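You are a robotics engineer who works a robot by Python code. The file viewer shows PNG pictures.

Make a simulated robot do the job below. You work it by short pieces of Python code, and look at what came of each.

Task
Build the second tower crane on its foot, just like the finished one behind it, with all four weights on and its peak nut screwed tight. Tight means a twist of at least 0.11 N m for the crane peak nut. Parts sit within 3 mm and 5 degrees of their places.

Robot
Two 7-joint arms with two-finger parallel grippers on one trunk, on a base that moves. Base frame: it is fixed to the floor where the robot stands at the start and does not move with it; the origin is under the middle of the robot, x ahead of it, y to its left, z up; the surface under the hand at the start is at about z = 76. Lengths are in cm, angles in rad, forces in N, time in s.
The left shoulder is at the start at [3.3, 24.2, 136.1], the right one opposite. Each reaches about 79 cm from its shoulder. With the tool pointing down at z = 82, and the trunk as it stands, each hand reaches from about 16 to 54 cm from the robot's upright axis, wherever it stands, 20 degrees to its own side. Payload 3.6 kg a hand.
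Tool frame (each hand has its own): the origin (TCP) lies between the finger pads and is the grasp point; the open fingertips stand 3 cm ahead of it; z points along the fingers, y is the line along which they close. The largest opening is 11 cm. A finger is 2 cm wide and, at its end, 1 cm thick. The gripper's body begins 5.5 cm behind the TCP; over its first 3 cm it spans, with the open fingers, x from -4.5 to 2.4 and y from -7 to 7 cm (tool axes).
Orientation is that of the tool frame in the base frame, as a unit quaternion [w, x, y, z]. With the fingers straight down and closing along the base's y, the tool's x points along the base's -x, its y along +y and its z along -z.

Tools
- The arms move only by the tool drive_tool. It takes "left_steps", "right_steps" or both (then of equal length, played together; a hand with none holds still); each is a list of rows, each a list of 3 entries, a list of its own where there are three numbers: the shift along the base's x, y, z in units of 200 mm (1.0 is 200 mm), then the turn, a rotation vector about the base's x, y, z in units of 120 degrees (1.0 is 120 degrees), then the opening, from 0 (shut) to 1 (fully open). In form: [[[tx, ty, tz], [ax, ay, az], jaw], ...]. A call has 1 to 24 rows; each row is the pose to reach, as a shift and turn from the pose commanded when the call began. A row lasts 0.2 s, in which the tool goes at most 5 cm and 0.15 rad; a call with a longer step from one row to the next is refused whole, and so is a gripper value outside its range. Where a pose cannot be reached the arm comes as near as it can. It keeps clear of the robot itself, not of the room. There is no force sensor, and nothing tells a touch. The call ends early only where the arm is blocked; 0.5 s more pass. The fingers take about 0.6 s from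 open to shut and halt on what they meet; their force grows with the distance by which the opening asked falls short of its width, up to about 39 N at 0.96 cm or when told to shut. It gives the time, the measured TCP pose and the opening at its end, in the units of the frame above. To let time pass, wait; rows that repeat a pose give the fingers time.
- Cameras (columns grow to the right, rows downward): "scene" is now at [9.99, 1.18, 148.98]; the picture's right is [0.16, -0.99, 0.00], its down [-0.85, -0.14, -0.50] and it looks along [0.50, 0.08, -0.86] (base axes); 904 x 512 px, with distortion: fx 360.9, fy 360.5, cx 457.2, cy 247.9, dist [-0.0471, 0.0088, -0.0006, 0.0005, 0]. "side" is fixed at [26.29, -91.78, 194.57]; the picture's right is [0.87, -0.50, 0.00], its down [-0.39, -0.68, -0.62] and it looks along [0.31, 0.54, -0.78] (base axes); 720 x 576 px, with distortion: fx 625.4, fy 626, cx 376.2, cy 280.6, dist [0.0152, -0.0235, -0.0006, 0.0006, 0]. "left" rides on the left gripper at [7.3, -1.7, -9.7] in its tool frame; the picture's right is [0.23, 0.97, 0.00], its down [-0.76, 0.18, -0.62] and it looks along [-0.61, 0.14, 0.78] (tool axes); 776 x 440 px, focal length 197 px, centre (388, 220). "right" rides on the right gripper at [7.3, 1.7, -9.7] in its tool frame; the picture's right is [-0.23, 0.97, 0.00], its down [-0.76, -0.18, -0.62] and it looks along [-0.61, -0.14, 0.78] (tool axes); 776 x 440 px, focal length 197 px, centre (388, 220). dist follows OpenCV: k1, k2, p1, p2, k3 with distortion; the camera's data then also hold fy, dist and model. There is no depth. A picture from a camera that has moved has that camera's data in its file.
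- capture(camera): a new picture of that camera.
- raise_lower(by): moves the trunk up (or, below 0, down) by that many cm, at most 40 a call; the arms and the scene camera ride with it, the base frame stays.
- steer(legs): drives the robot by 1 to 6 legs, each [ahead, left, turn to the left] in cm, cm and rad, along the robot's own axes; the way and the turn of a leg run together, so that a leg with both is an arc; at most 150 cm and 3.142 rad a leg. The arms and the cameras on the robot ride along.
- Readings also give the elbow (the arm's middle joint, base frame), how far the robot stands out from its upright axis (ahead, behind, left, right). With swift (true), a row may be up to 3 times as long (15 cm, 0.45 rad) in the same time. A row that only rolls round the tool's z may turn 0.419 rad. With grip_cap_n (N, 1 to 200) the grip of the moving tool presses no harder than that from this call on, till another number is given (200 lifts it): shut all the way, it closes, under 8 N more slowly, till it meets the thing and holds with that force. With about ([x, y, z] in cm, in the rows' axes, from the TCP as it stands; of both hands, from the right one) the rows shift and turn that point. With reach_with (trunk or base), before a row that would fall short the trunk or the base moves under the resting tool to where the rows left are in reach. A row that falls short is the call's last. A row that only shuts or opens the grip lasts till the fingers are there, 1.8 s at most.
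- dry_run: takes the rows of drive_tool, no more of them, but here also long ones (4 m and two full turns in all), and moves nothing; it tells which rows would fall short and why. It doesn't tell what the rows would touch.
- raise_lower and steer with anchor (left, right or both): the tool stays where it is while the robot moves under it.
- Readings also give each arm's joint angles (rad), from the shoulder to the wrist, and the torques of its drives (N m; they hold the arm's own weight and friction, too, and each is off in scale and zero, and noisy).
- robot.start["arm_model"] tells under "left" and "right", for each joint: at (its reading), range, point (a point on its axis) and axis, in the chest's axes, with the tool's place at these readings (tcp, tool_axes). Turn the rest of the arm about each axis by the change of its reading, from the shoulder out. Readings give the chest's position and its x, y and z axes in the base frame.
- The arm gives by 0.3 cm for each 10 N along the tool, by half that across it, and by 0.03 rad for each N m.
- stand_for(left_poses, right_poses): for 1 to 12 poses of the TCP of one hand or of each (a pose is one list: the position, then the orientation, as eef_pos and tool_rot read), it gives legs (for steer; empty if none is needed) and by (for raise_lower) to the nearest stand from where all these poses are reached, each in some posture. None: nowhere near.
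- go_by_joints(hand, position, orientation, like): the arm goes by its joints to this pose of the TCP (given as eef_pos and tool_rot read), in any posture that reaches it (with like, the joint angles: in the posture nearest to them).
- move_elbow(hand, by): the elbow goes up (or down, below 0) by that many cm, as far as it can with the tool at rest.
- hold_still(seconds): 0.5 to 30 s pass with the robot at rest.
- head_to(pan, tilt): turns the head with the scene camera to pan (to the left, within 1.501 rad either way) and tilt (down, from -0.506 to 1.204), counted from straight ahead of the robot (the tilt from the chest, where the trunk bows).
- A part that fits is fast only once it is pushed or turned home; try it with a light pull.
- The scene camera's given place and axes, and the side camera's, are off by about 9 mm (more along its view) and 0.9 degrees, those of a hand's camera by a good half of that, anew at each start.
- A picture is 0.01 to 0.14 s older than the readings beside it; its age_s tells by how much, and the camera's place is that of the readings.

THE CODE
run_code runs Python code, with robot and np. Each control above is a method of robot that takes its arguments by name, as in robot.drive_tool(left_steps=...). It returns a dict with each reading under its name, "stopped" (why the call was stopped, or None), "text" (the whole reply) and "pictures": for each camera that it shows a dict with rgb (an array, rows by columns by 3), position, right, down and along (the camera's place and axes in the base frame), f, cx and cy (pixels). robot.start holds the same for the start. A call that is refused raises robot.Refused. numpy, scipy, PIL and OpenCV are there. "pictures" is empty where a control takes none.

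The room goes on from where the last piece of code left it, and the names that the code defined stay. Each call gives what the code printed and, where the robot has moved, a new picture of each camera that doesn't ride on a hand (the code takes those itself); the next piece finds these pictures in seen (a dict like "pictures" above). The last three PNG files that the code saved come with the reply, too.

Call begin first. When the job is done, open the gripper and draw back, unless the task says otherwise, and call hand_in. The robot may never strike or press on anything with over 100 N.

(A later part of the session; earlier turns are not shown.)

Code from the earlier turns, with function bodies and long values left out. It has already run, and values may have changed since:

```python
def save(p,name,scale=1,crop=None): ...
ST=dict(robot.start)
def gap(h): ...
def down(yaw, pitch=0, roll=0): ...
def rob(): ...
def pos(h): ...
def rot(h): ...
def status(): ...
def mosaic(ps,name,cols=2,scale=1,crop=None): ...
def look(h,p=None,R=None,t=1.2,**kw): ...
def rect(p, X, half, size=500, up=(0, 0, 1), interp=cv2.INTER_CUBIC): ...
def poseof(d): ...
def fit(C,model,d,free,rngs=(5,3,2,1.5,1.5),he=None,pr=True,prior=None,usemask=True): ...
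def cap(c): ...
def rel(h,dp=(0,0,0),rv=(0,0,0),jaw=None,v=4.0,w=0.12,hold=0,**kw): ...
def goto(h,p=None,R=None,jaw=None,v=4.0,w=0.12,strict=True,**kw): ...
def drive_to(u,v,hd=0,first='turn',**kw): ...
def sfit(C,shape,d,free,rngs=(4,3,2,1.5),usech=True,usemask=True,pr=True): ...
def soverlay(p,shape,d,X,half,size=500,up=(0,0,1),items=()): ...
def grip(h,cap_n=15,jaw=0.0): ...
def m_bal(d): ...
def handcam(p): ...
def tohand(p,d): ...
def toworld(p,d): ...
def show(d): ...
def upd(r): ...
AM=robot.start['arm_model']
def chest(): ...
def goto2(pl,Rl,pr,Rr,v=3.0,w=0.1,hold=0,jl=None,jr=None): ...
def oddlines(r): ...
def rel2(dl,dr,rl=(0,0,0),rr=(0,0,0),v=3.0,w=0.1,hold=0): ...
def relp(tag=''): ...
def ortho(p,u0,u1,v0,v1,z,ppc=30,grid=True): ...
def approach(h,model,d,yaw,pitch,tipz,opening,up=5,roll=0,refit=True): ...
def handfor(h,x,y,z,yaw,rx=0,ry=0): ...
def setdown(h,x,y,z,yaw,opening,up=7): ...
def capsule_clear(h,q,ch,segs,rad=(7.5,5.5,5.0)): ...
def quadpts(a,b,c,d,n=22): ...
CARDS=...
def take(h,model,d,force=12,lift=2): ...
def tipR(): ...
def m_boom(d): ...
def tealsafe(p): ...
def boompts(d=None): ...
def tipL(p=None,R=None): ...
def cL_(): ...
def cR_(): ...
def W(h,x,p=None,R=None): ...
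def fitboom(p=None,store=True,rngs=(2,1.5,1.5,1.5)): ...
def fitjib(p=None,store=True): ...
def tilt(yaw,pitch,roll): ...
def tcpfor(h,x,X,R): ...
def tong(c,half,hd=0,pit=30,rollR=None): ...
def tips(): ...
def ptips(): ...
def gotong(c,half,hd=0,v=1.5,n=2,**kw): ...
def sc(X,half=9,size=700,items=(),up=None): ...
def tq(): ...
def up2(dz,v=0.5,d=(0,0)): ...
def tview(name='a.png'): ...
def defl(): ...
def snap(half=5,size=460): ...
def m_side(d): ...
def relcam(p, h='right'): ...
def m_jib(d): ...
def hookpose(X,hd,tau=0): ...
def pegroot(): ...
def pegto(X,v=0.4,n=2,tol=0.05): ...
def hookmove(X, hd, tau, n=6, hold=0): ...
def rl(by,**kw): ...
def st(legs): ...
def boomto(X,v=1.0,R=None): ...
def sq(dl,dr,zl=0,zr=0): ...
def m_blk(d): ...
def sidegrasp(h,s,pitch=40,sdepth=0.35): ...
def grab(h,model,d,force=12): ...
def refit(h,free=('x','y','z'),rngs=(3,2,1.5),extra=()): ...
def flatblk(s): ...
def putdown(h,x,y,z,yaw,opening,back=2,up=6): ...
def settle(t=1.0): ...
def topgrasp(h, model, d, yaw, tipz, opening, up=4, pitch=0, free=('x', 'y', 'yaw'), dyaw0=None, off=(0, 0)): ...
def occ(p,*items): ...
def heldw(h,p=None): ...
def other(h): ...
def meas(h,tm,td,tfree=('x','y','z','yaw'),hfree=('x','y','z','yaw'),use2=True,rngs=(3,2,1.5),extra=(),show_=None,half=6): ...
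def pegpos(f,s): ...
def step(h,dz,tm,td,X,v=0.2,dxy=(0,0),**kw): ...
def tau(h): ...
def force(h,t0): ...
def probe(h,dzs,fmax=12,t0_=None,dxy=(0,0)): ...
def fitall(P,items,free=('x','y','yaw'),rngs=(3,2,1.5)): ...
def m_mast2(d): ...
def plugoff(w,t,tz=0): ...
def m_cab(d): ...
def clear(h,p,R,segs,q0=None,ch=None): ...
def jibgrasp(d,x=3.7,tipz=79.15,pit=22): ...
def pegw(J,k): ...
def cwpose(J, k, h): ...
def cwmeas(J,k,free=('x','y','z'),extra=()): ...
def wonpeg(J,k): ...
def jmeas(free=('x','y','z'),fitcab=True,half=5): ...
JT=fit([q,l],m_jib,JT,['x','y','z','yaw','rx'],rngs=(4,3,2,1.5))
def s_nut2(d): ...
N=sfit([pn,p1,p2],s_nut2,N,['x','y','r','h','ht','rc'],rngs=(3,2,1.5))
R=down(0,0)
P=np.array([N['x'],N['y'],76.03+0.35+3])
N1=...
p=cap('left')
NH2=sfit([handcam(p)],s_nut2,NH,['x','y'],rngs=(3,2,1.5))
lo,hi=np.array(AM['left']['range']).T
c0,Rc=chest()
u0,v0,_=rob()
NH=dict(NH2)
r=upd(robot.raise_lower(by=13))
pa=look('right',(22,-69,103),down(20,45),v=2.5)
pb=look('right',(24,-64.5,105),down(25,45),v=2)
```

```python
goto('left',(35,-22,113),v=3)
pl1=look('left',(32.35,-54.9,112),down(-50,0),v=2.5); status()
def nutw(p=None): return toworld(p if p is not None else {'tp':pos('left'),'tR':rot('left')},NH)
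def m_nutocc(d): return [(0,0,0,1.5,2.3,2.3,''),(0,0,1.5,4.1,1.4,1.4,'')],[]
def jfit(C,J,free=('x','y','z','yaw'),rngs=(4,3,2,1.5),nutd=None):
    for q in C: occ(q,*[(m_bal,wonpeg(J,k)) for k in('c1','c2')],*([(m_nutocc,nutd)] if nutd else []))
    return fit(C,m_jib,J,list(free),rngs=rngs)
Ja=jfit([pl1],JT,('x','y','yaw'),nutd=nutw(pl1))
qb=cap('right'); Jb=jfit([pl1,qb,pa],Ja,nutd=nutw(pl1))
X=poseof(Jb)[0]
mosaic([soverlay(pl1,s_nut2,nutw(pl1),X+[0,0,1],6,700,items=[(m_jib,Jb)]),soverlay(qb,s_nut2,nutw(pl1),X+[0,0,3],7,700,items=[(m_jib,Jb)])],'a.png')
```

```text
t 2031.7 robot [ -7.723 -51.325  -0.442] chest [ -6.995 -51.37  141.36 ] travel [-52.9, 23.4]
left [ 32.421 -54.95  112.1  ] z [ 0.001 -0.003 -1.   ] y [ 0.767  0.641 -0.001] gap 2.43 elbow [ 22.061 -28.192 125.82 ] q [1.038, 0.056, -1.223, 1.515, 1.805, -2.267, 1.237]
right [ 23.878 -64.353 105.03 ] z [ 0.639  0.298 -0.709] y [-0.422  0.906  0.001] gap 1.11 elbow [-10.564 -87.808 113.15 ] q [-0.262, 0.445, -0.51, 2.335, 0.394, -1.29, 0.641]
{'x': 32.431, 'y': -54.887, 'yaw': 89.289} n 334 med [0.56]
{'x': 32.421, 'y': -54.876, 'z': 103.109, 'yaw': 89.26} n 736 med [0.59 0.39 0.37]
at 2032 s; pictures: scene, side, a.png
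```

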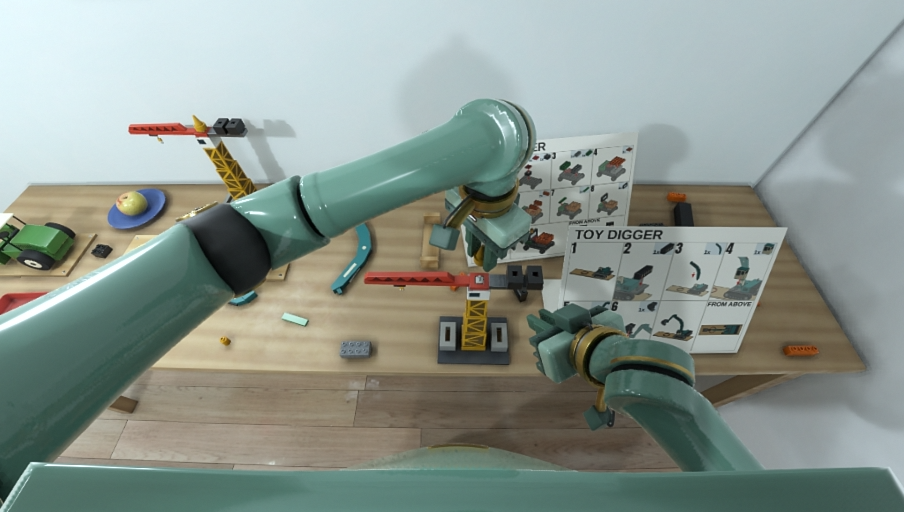

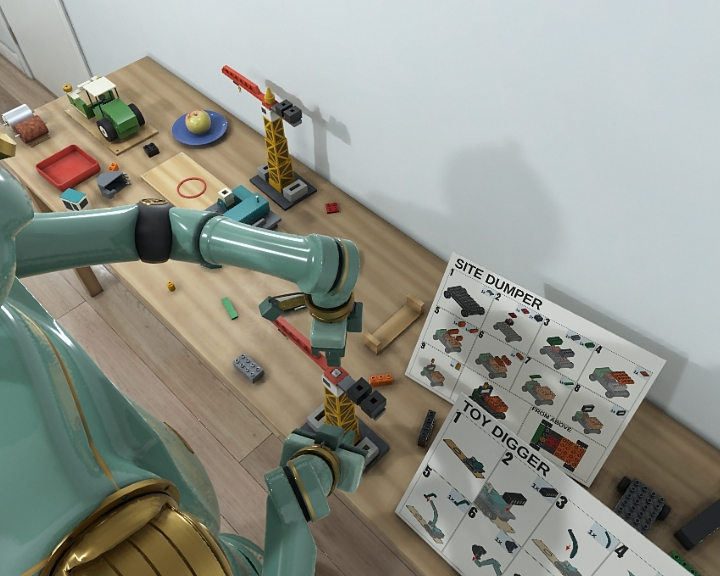

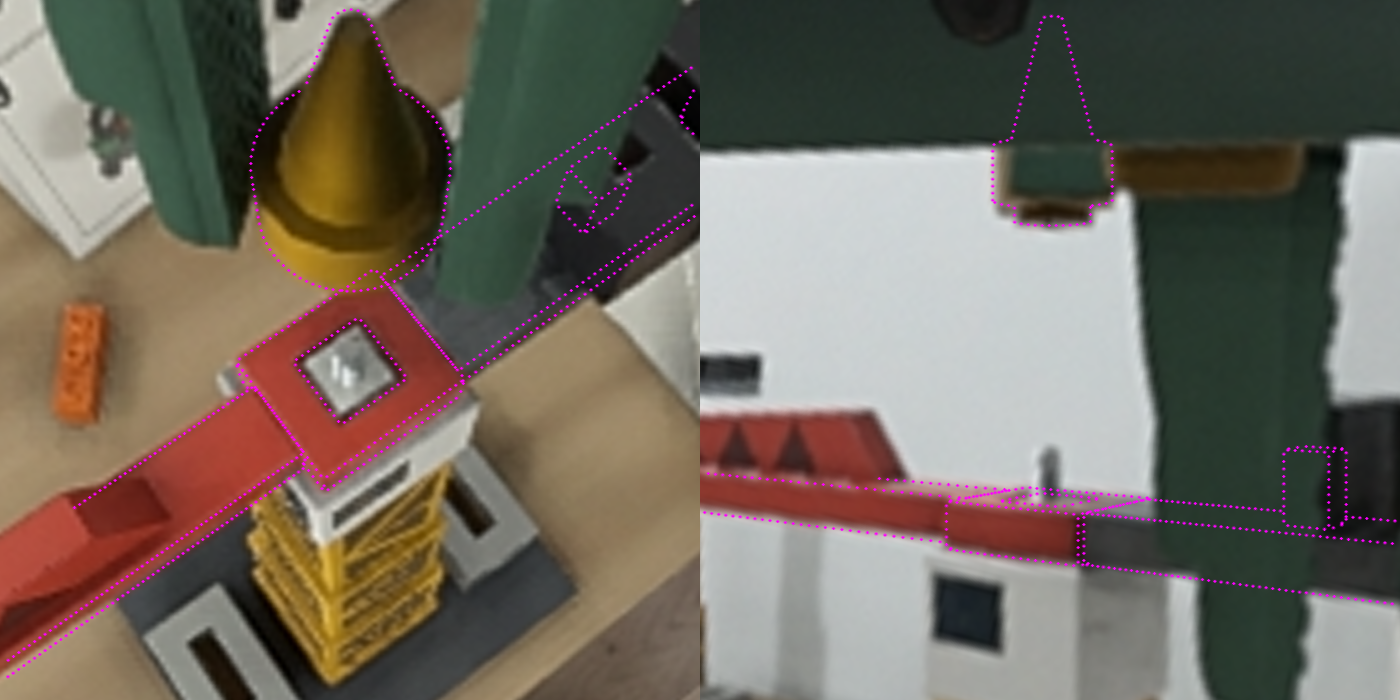

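```python
JT=Jb
AX=np.array([JT['x'],JT['y']])
pl2=look('left',(AX[0],AX[1],110),down(30,0),v=1.5); status()
Jc=jfit([pl2],JT,('x','y'),nutd=nutw(pl2))
pl3=look('left',(AX[0],AX[1],108.3),down(30,0),v=0.6)
Jd=jfit([pl3],JT,('x','y'),nutd=nutw(pl3)); show(nutw(pl3))
qb=cap('right'); X=poseof(JT)[0]
mosaic([soverlay(pl2,s_nut2,nutw(pl2),X+[0,0,1],4,700,items=[(m_jib,Jc)]),soverlay(pl3,s_nut2,nutw(pl3),X+[0,0,1],4,700,items=[(m_jib,Jd)]),rect(qb,X+[0,0,1.5],3,700)['rgb'],sc(X+[0,0,1.5],5,700)],'a.png')
```

```text
t 2035.7 robot [ -7.723 -51.325  -0.442] chest [ -6.995 -51.37  141.4  ] travel [-52.9, 23.4]
left [ 32.178 -54.991 109.72 ] z [-0.002 -0.    -1.   ] y [-0.5    0.866  0.001] gap 2.43 elbow [ 22.722 -27.777 126.9  ] q [1.087, 0.077, -1.347, 1.487, 1.763, -2.084, 2.555]
right [ 23.878 -64.353 105.03 ] z [ 0.638  0.301 -0.709] y [-0.425  0.905  0.002] gap 1.11 elbow [-10.736 -87.787 113.15 ] q [-0.262, 0.445, -0.51, 2.335, 0.394, -1.288, 0.639]
{'x': 32.296, 'y': -54.899} n 219 med [0.51]
{'x': 32.376, 'y': -54.923} n 235 med [0.3]
{'x': 32.584, 'y': -54.886, 'z': 105.093, 'yaw': 30.045, 'rx': 0.037, 'ry': 0.183}
at 2038 s; pictures: scene, side, a.png
```

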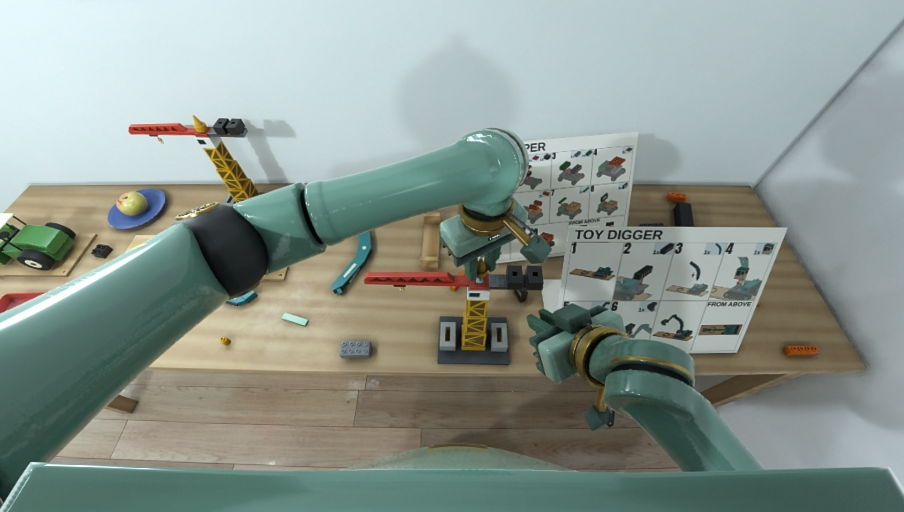

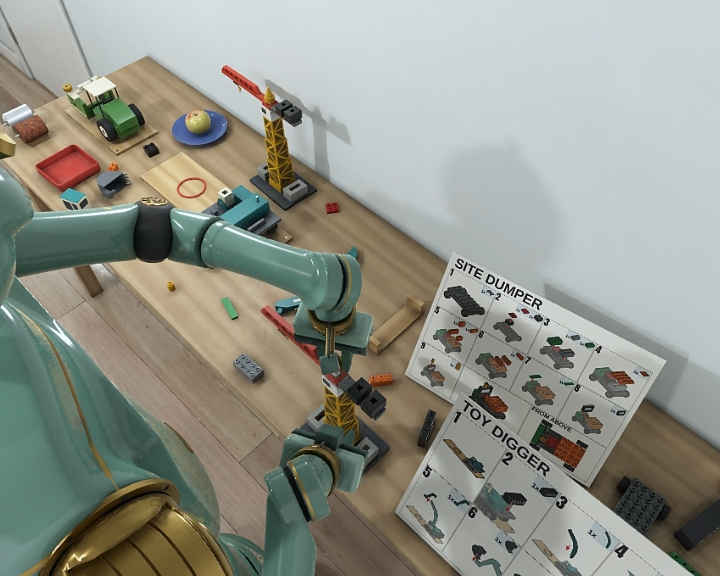

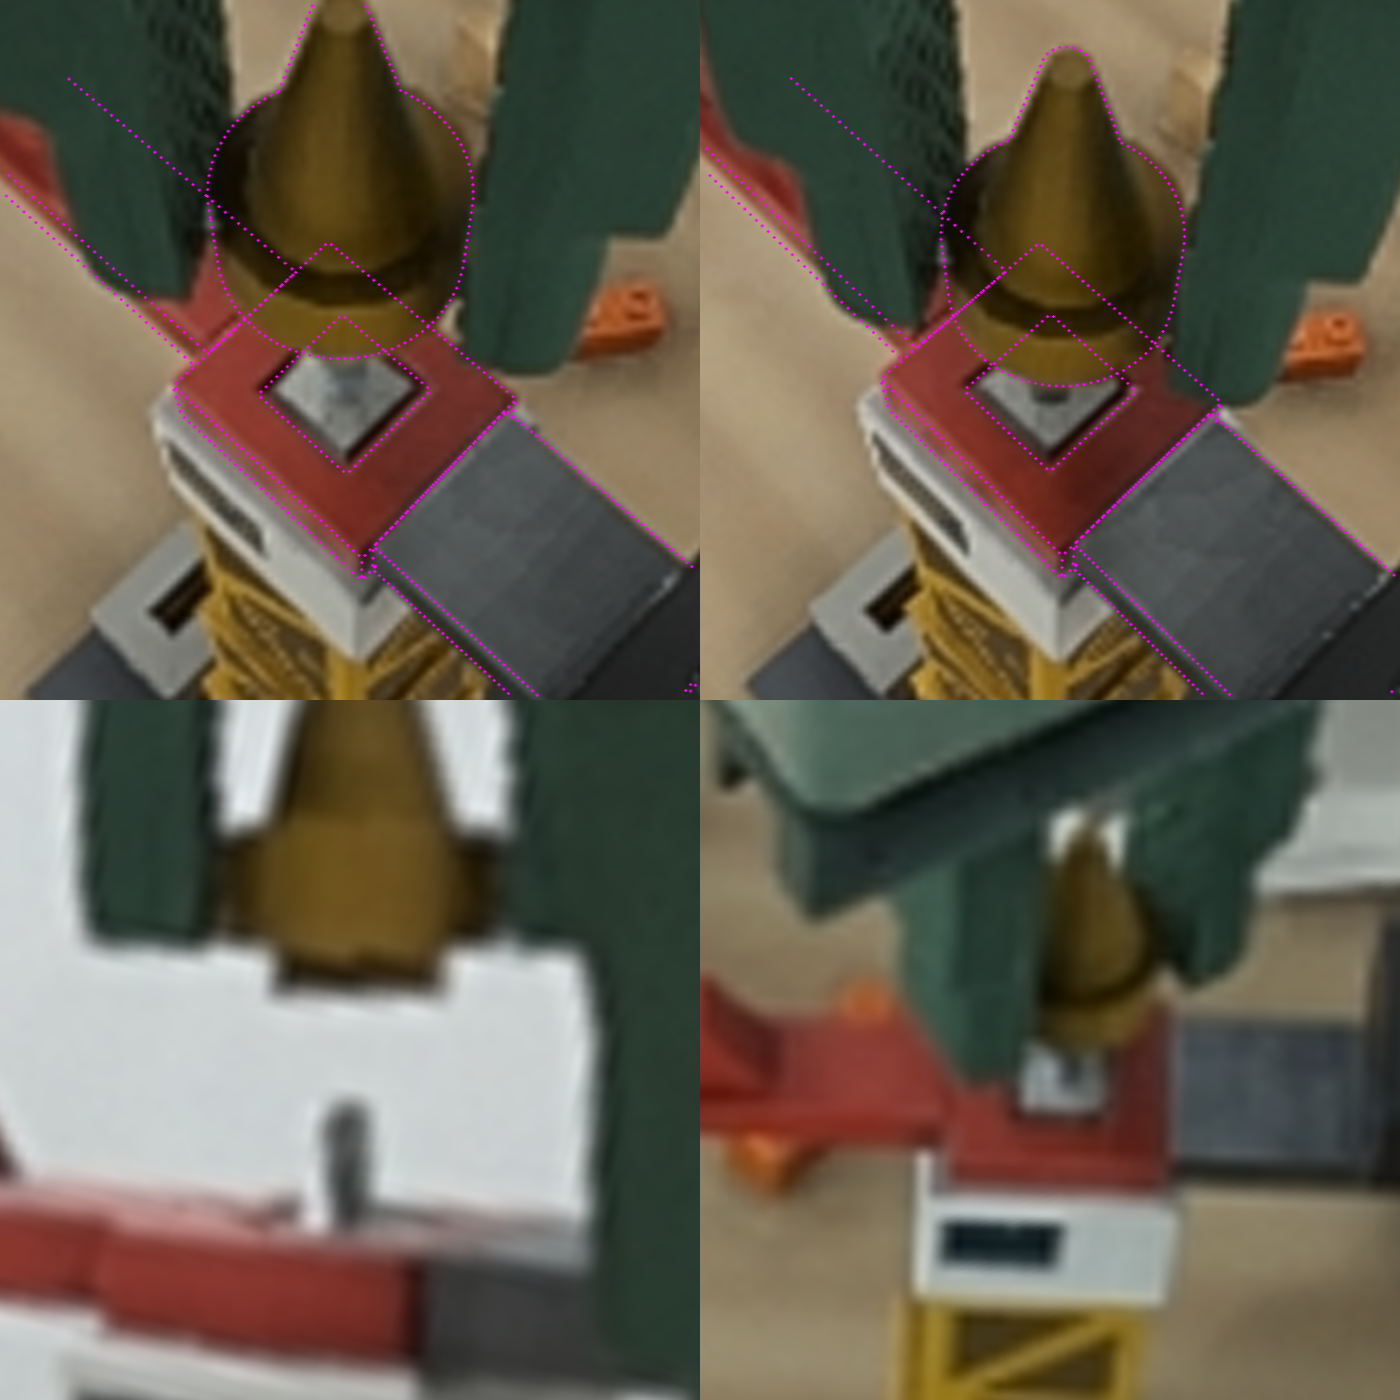

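```python
def nmeas(pr=True):
    l=cap('left'); n=nutw(l); J=jfit([l],JT,('x','y'),rngs=(3,2,1.5),nutd=n); off=poseof(n)[0]-poseof(J)[0]; print('nut - hub',off)
    q=cap('right'); X=poseof(JT)[0]
    return off,[soverlay(l,s_nut2,n,X+[0,0,1],4,600,items=[(m_jib,J)]),rect(q,X+[0,0,1.5],3,600)['rgb']]
rel('left',(-0.2,0.0,-0.65),v=0.3); settle(0.8); off,ims=nmeas()
if abs(off[:2]).max()>0.06:
    rel('left',(-off[0]*0.8,-off[1]*0.8,0),v=0.2); settle(0.8); off,im=nmeas(); ims+=im
mosaic(ims,'a.png')
```

```text
{'x': 32.427, 'y': -54.862} n 230 med [0.22]
nut - hub [0.038 0.1   1.384]
{'x': 32.432, 'y': -54.86} n 227 med [0.22]
nut - hub [0.033 0.098 1.384]
at 2041 s; pictures: scene, side, a.png
```

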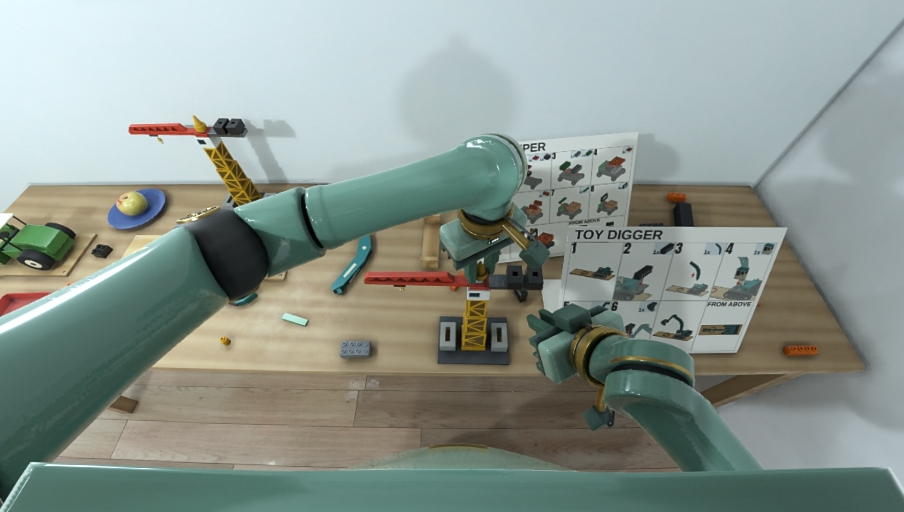

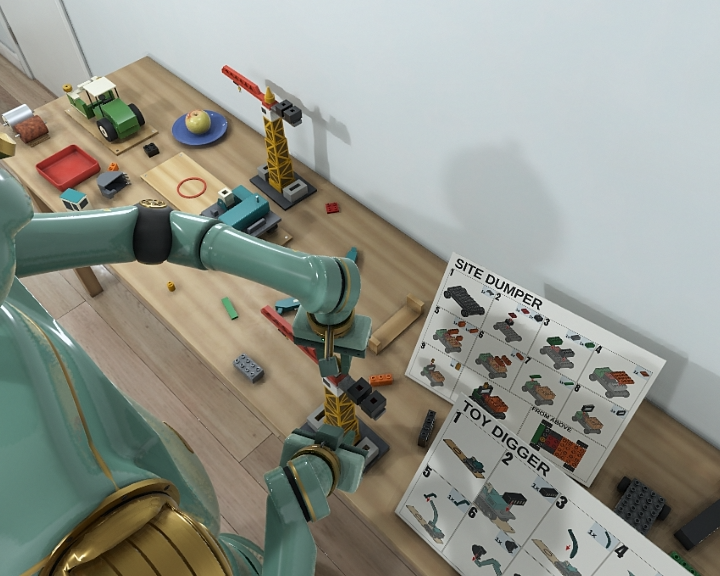

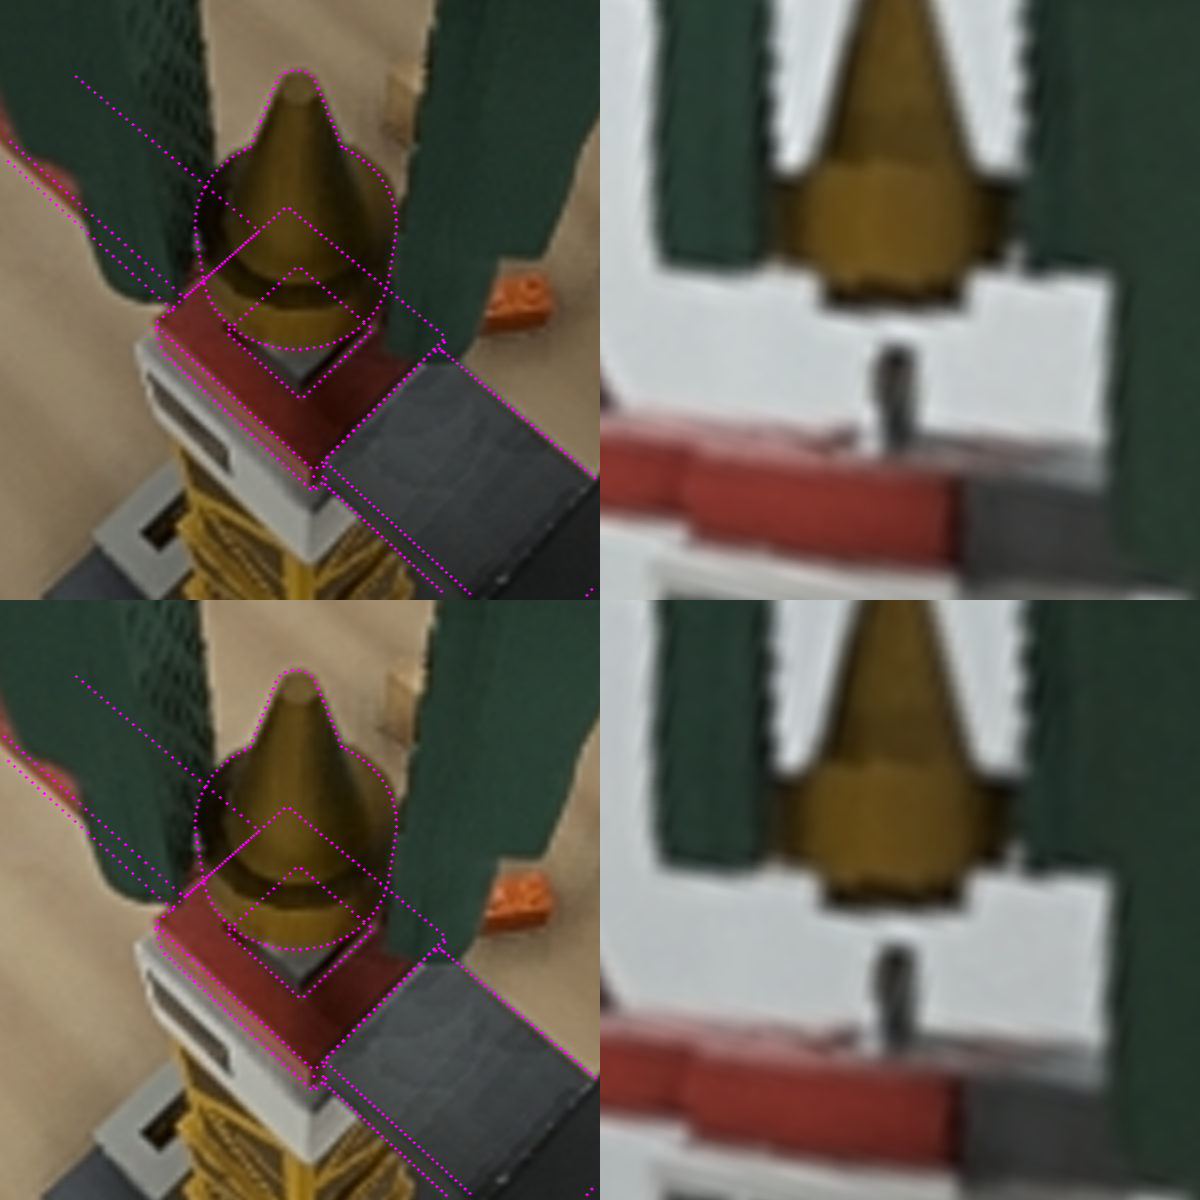

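```python
def tauavg(h,n=3):
    a=[]
    for i in range(n): settle(0.5); a.append(tau(h))
    return np.mean(a,0),np.std(a,0)
t0,sd=tauavg('left',5); print(t0,sd)
ims=[]
for i,dp in enumerate([(-0.04,-0.03,-0.25),(0,0,-0.2),(0,0,-0.15),(0,0,-0.15),(0,0,-0.15),(0,0,-0.15),(0,0,-0.15)]):
    rel('left',dp,v=0.12); settle(0.7); F=force('left',t0); print('F',F,pos('left')); off,im=nmeas(); ims.append(im[1])
    if F[2]<-2.5 or abs(F).max()>4: break
mosaic(ims,'a.png',cols=4,scale=0.7)
```

```text
[14.    -2.91   5.55   3.256 -0.058  0.064  0.098] [0.095 0.203 0.06  0.075 0.018 0.022 0.017]
F [-0.3  0.5  0.3] [ 32.389 -54.951 107.52 ]
{'x': 32.448, 'y': -54.951} n 215 med [0.21]
nut - hub [-0.025  0.03   1.056]
F [ 0.  -0.3 -0.1] [ 32.163 -54.903 107.42 ]
{'x': 32.339, 'y': -54.968} n 212 med [0.2]
nut - hub [-0.054  0.027  0.914]
F [-0.1  0.3 -0.2] [ 32.369 -54.913 107.22 ]
{'x': 32.347, 'y': -54.871} n 203 med [0.19]
nut - hub [-0.034  0.003  0.776]
F [-0.2 -0.3 -0.2] [ 32.199 -54.924 106.96 ]
{'x': 32.26, 'y': -54.916} n 196 med [0.2]
nut - hub [-0.038  0.037  0.548]
F [-0.3 -0.   0.4] [ 32.263 -54.85  107.04 ]
{'x': 32.384, 'y': -54.848} n 184 med [0.3]
nut - hub [-0.09   0.024  0.573]
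F [-0.7 -0.5 -1.7] [ 32.21  -54.886 106.9  ]
{'x': 32.348, 'y': -54.95} n 189 med [0.26]
nut - hub [-0.067  0.055  0.432]
F [-0.4 -1.  -3.8] [ 32.242 -54.885 106.9  ]
{'x': 32.376, 'y': -54.948} n 187 med [0.26]
nut - hub [-0.064  0.055  0.429]
at 2054 s; pictures: scene, side, a.png
```

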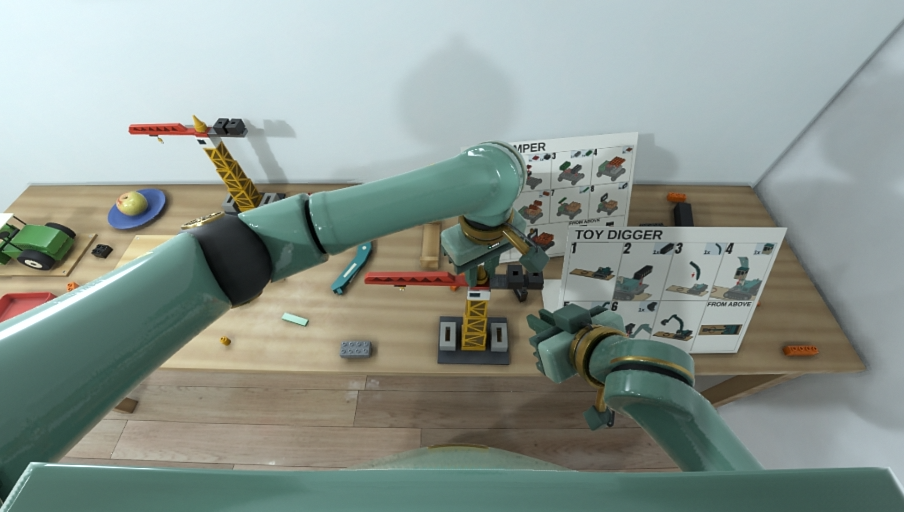

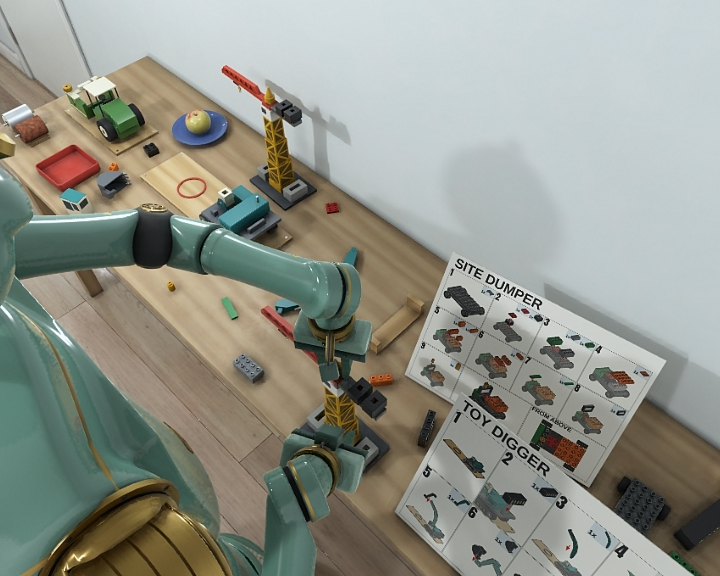

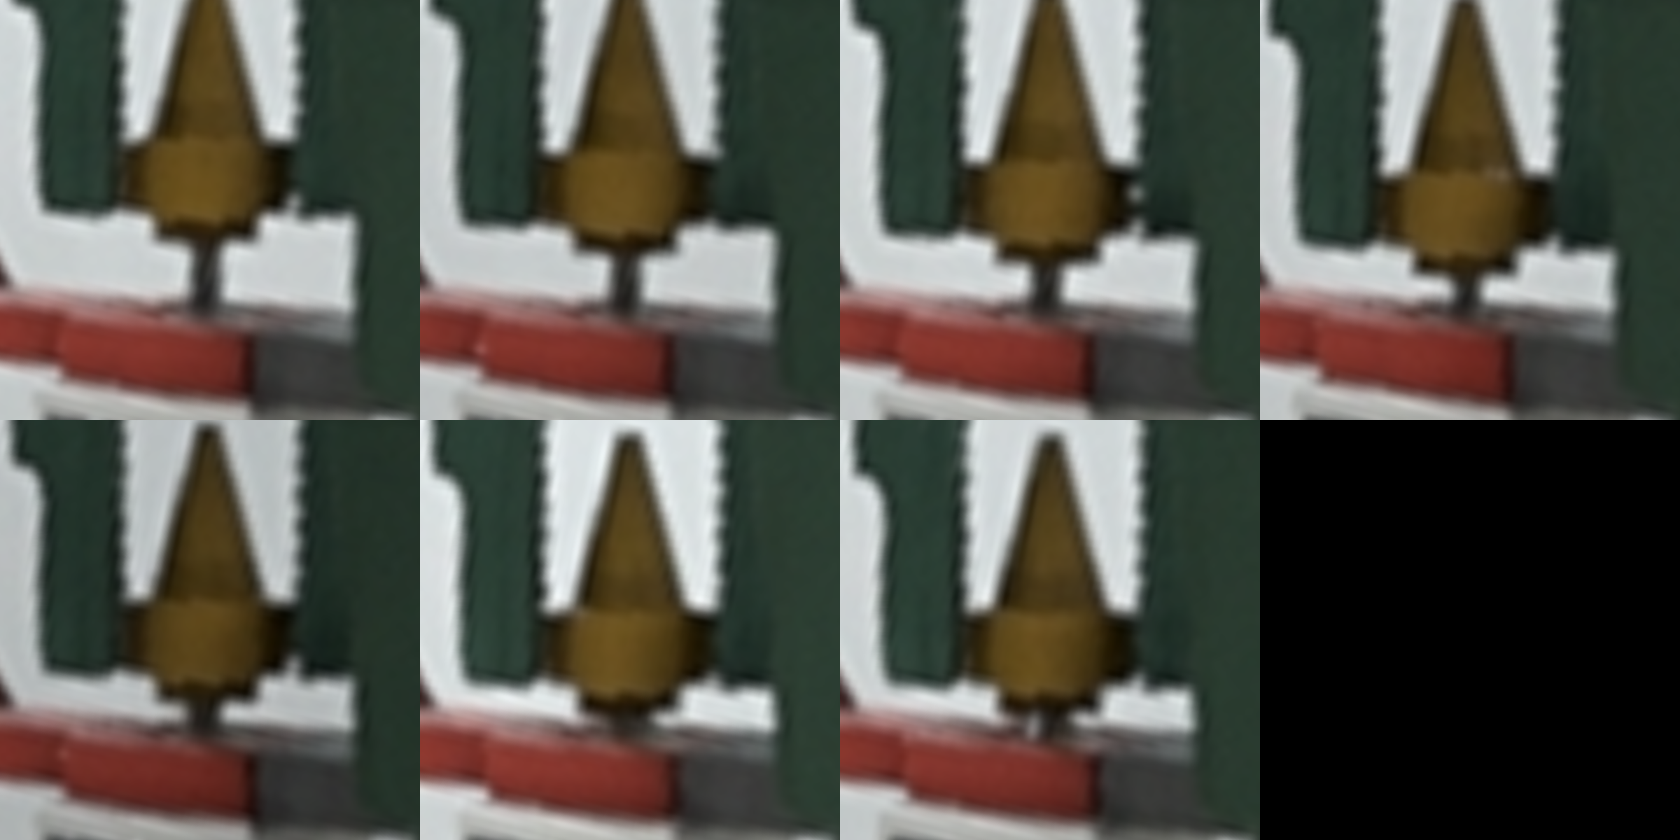

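```python
def hyaw(h='left'): R=rot(h); return np.degrees(np.arctan2(-R[0,1],R[1,1]))
SL=[]
def sstep(deg,dz=0,dxy=(0,0),w=0.15,n=1,look_=True):
    rel('left',(dxy[0],dxy[1],dz),(0,0,-np.radians(deg)),w=w); ta,_=tauavg('left',n); F=force('left',t0)
    q7=ST['left_joint angles'][6]; s=''
    im=None
    if look_:
        q=cap('right'); J=fit([occ(q,*[(m_bal,wonpeg(JT,k)) for k in('c1','c2')])],m_jib,JT,['y','z','yaw'],rngs=(3,2,1.5),pr=False)
        s='jib %.2f %.2f %.2f'%(J['y'],J['z'],J['yaw']); im=rect(q,poseof(JT)[0]+[0,0,1.5],3,420)['rgb']
    print('yaw %.1f q7 %.2f tau7 %.3f'%(hyaw(),q7,ta[6]),'F',F,'p',pos('left').round(2),'gap',gap('left'),s); SL.append((hyaw(),ta[6],F[2],pos('left')[2]))
    return ta[6],F,im
ims=[]
for i in range(6):
    t7,F,im=sstep(20,dz=-0.01); ims.append(im)
    if abs(t7)>0.22 or abs(F).max()>7: break
mosaic(ims,'a.png',cols=3)
```

```text
yaw 10.1 q7 2.13 tau7 0.070 F [ 0.  -1.1 -6. ] p [ 32.2  -54.9  106.88] gap 2.43 jib -54.96 103.13 86.88
yaw -10.0 q7 1.78 tau7 0.080 F [ 0.2 -1.  -6. ] p [ 32.25 -54.87 106.88] gap 2.43 jib -54.92 103.14 86.88
yaw -29.7 q7 1.44 tau7 0.110 F [-0.4 -0.6 -4.2] p [ 32.23 -54.84 106.88] gap 2.43 jib -54.90 103.13 87.30
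yaw -50.0 q7 1.09 tau7 0.070 F [-0.  -0.5 -4.9] p [ 32.2  -54.82 106.87] gap 2.43 jib -54.87 103.12 87.13
yaw -70.0 q7 0.74 tau7 0.070 F [ 0.1 -1.3 -6.6] p [ 32.24 -54.86 106.86] gap 2.43 jib -54.91 103.13 86.57
yaw -89.8 q7 0.39 tau7 0.090 F [ 0.4 -1.1 -6.9] p [ 32.37 -54.82 106.78] gap 2.43 jib -54.89 103.12 86.80
at 2063 s; pictures: scene, side, a.png
```

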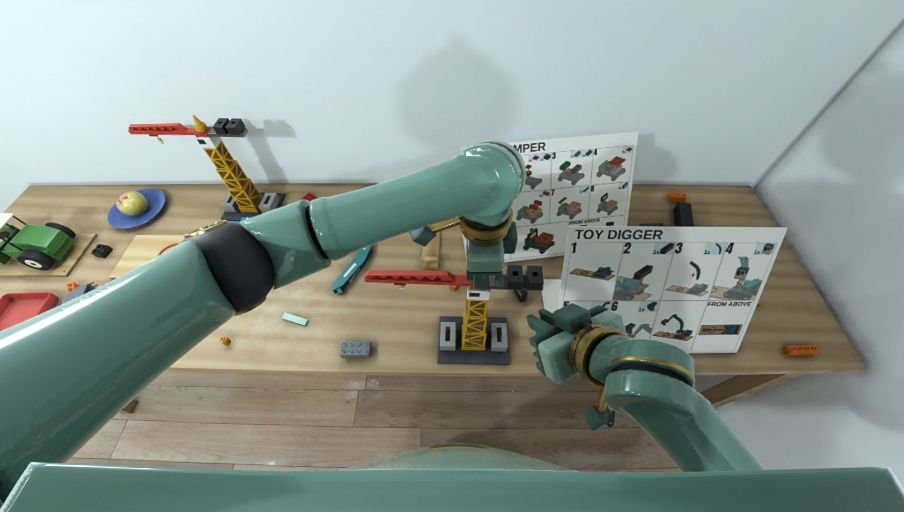

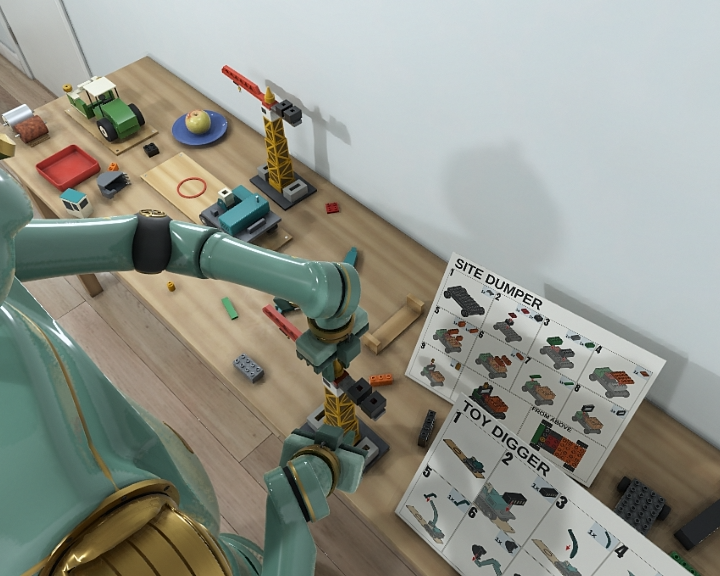

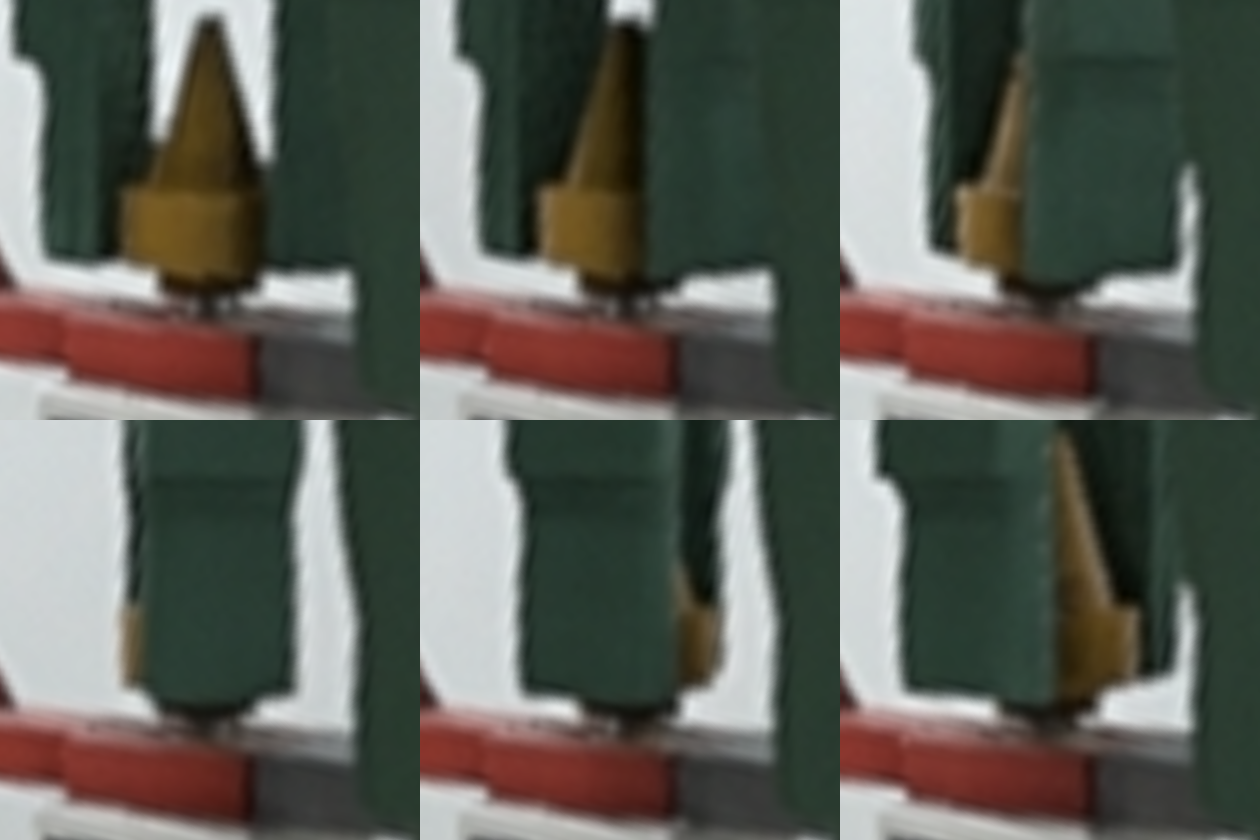

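```python
ims=[]; F=np.array([0,0,-6])
for i in range(9):
    t7,F,im=sstep(20,dz=-0.03 if F[2]>-3.5 else 0); ims.append(im)
    if t7<0.02 or abs(F).max()>9 or ST['left_joint angles'][6]<-2.5: break
mosaic(ims,'a.png',cols=3)
```

```text
yaw -109.8 q7 0.05 tau7 0.080 F [-0.6 -0.8 -4.4] p [ 32.3  -54.85 106.78] gap 2.43 jib -54.92 103.12 86.32
yaw -130.0 q7 -0.30 tau7 0.060 F [-0.4 -0.8 -4.7] p [ 32.23 -54.83 106.8 ] gap 2.43 jib -54.93 103.12 86.03
yaw -149.6 q7 -0.65 tau7 0.080 F [-0.1 -1.2 -5.1] p [ 32.24 -54.87 106.8 ] gap 2.43 jib -54.96 103.12 86.08
yaw -170.2 q7 -1.00 tau7 0.090 F [-0.4 -1.4 -4. ] p [ 32.23 -54.85 106.79] gap 2.43 jib -54.94 103.12 85.97
yaw 170.0 q7 -1.35 tau7 0.080 F [-0.6 -0.7 -3.5] p [ 32.22 -54.81 106.78] gap 2.43 jib -54.88 103.12 86.14
yaw 150.4 q7 -1.70 tau7 0.050 F [-0.5 -0.7 -3.8] p [ 32.26 -54.86 106.78] gap 2.43 jib -54.96 103.13 85.56
yaw 130.1 q7 -2.05 tau7 0.110 F [-0.3 -1.4 -4.7] p [ 32.24 -54.8  106.77] gap 2.43 jib -54.89 103.12 85.96
yaw 110.0 q7 -2.40 tau7 0.030 F [-0.1 -1.9 -5.8] p [ 32.23 -54.82 106.76] gap 2.43 jib -54.90 103.12 85.45
yaw 90.2 q7 -2.74 tau7 0.080 F [-0.2 -1.6 -4.9] p [ 32.2  -54.85 106.76] gap 2.43 jib -54.95 103.12 84.67
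at 2076 s; pictures: scene, side, a.png
```

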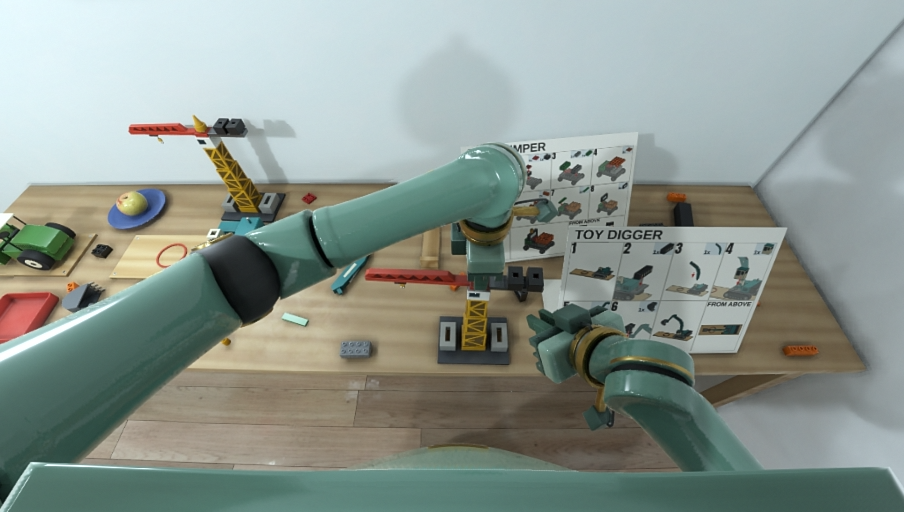

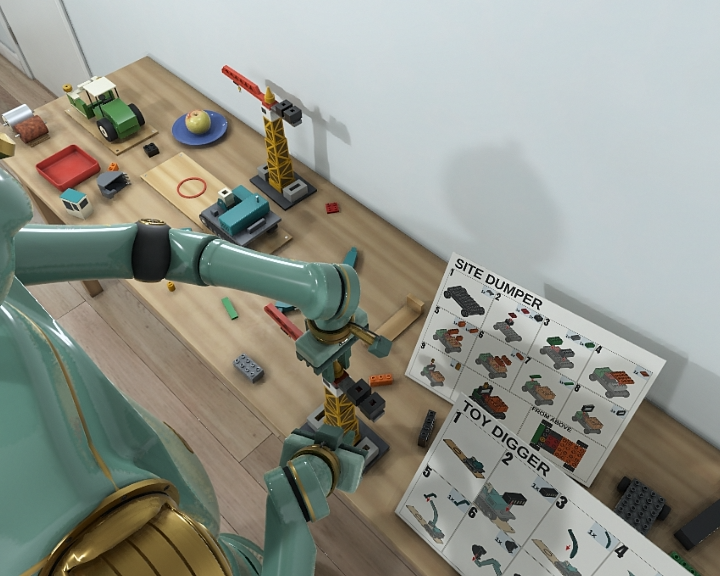

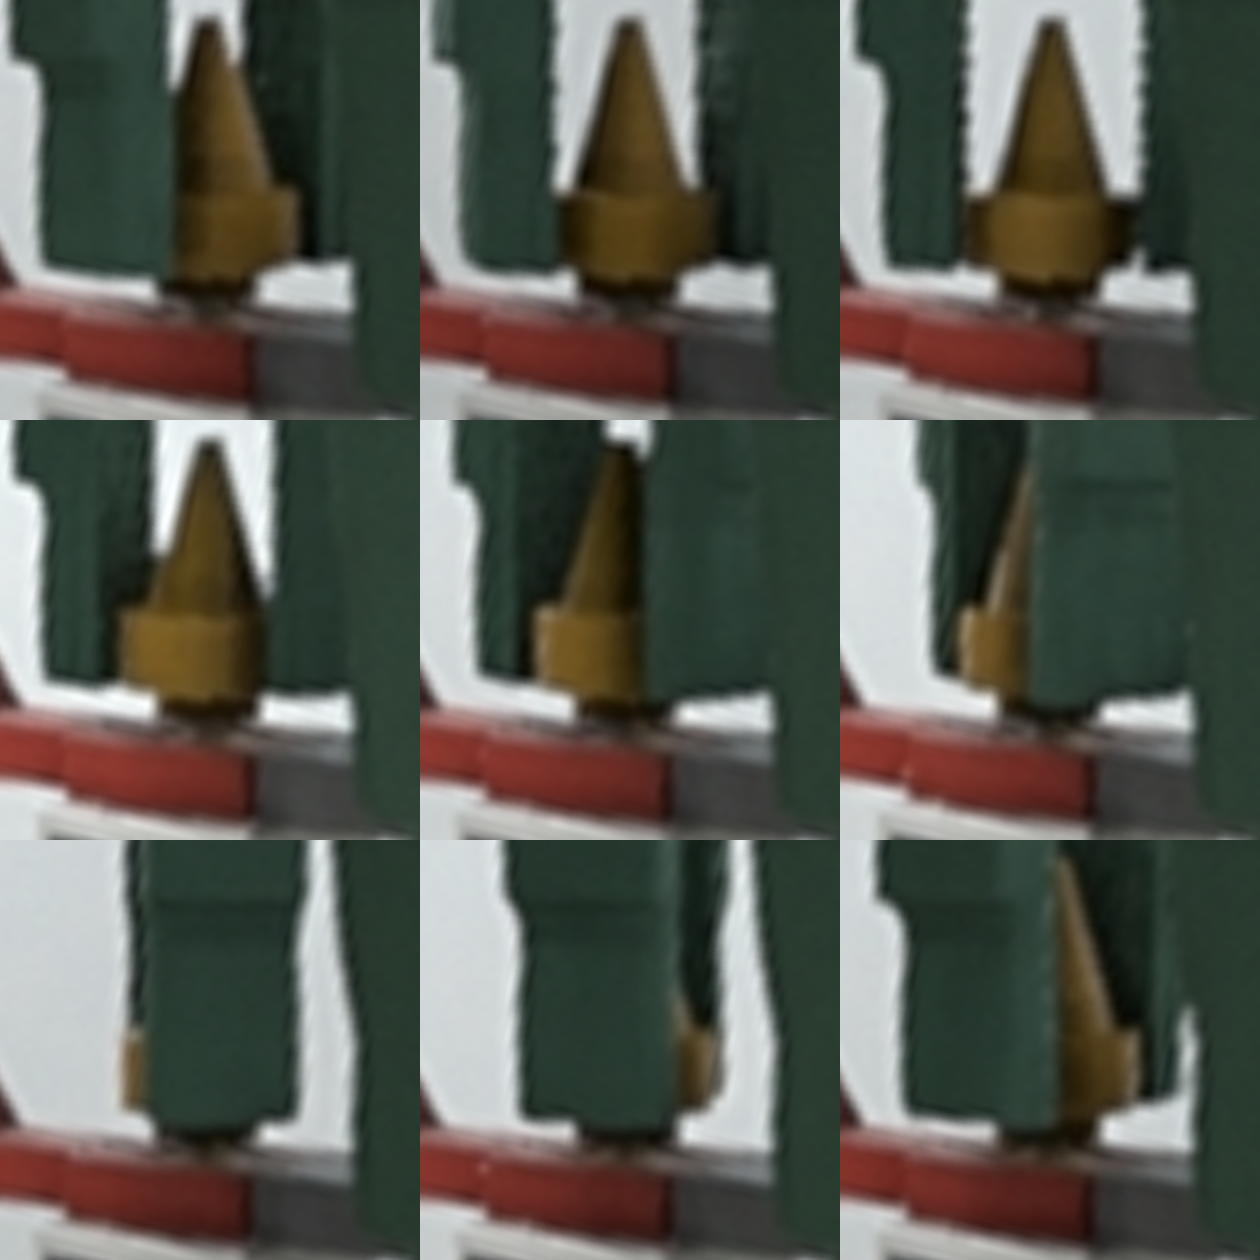

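```python
def rewind(to=30,jaw=3.5):
    rel('left',(0,0,0.12),v=0.1); settle(0.5); print('F',force('left',t0))
    rel('left',jaw=jaw/11,hold=2); settle(0.5)
    q7=ST['left_joint angles'][6]; tot=2.5-q7; Ls=[]
    for k in range(3):
        rel('left',rv=(0,0,tot/3),w=0.2); settle(0.6); Ls.append(cap('left'))
    return Ls
Ls=rewind(); status()
q=cap('right'); Nw=sfit([q],s_nut2,{**N,'x':32.3,'y':-54.88,'z':103.4},['y','z'],rngs=(3,2,1.5))
for l in Ls: jfit([l],JT,('x','y','yaw'),nutd=Nw)
Je=jfit(Ls+[q],JT,nutd=Nw)
s=cap('scene'); 
mosaic([soverlay(l,s_nut2,Nw,poseof(Je)[0],10,600,items=[(m_jib,Je)]) for l in Ls]+[soverlay(q,s_nut2,Nw,poseof(Je)[0]+[0,0,1.5],3,600)],'a.png')
```

```text
F [-0.4  0.  -2. ]
t 2087.1 robot [ -7.723 -51.325  -0.442] chest [ -6.986 -51.341 141.53 ] travel [-52.9, 23.4]
left [ 32.324 -54.858 106.72 ] z [ 0.  0. -1.] y [-0.514  0.858  0.   ] gap 3.51 elbow [ 21.832 -27.986 125.44 ] q [1.028, 0.072, -1.358, 1.436, 1.662, -2.012, 2.494]
right [ 23.872 -64.341 105.01 ] z [ 0.638  0.301 -0.709] y [-0.425  0.905  0.002] gap 1.11 elbow [-10.57  -87.691 113.14 ] q [-0.262, 0.445, -0.51, 2.334, 0.393, -1.288, 0.639]
{'y': -55.058, 'z': 103.489} n 56 med 0.24
{'x': 32.489, 'y': -54.856, 'yaw': 89.418} n 358 med [0.52]
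{'x': 32.552, 'y': -54.913, 'yaw': 88.414} n 317 med [0.43]
{'x': 32.472, 'y': -54.832, 'yaw': 87.124} n 147 med [0.23]
{'x': 32.509, 'y': -54.866, 'z': 103.315, 'yaw': 88.974} n 873 med [0.6  0.49 0.34 0.47]
at 2087 s; pictures: scene, side, a.png
```

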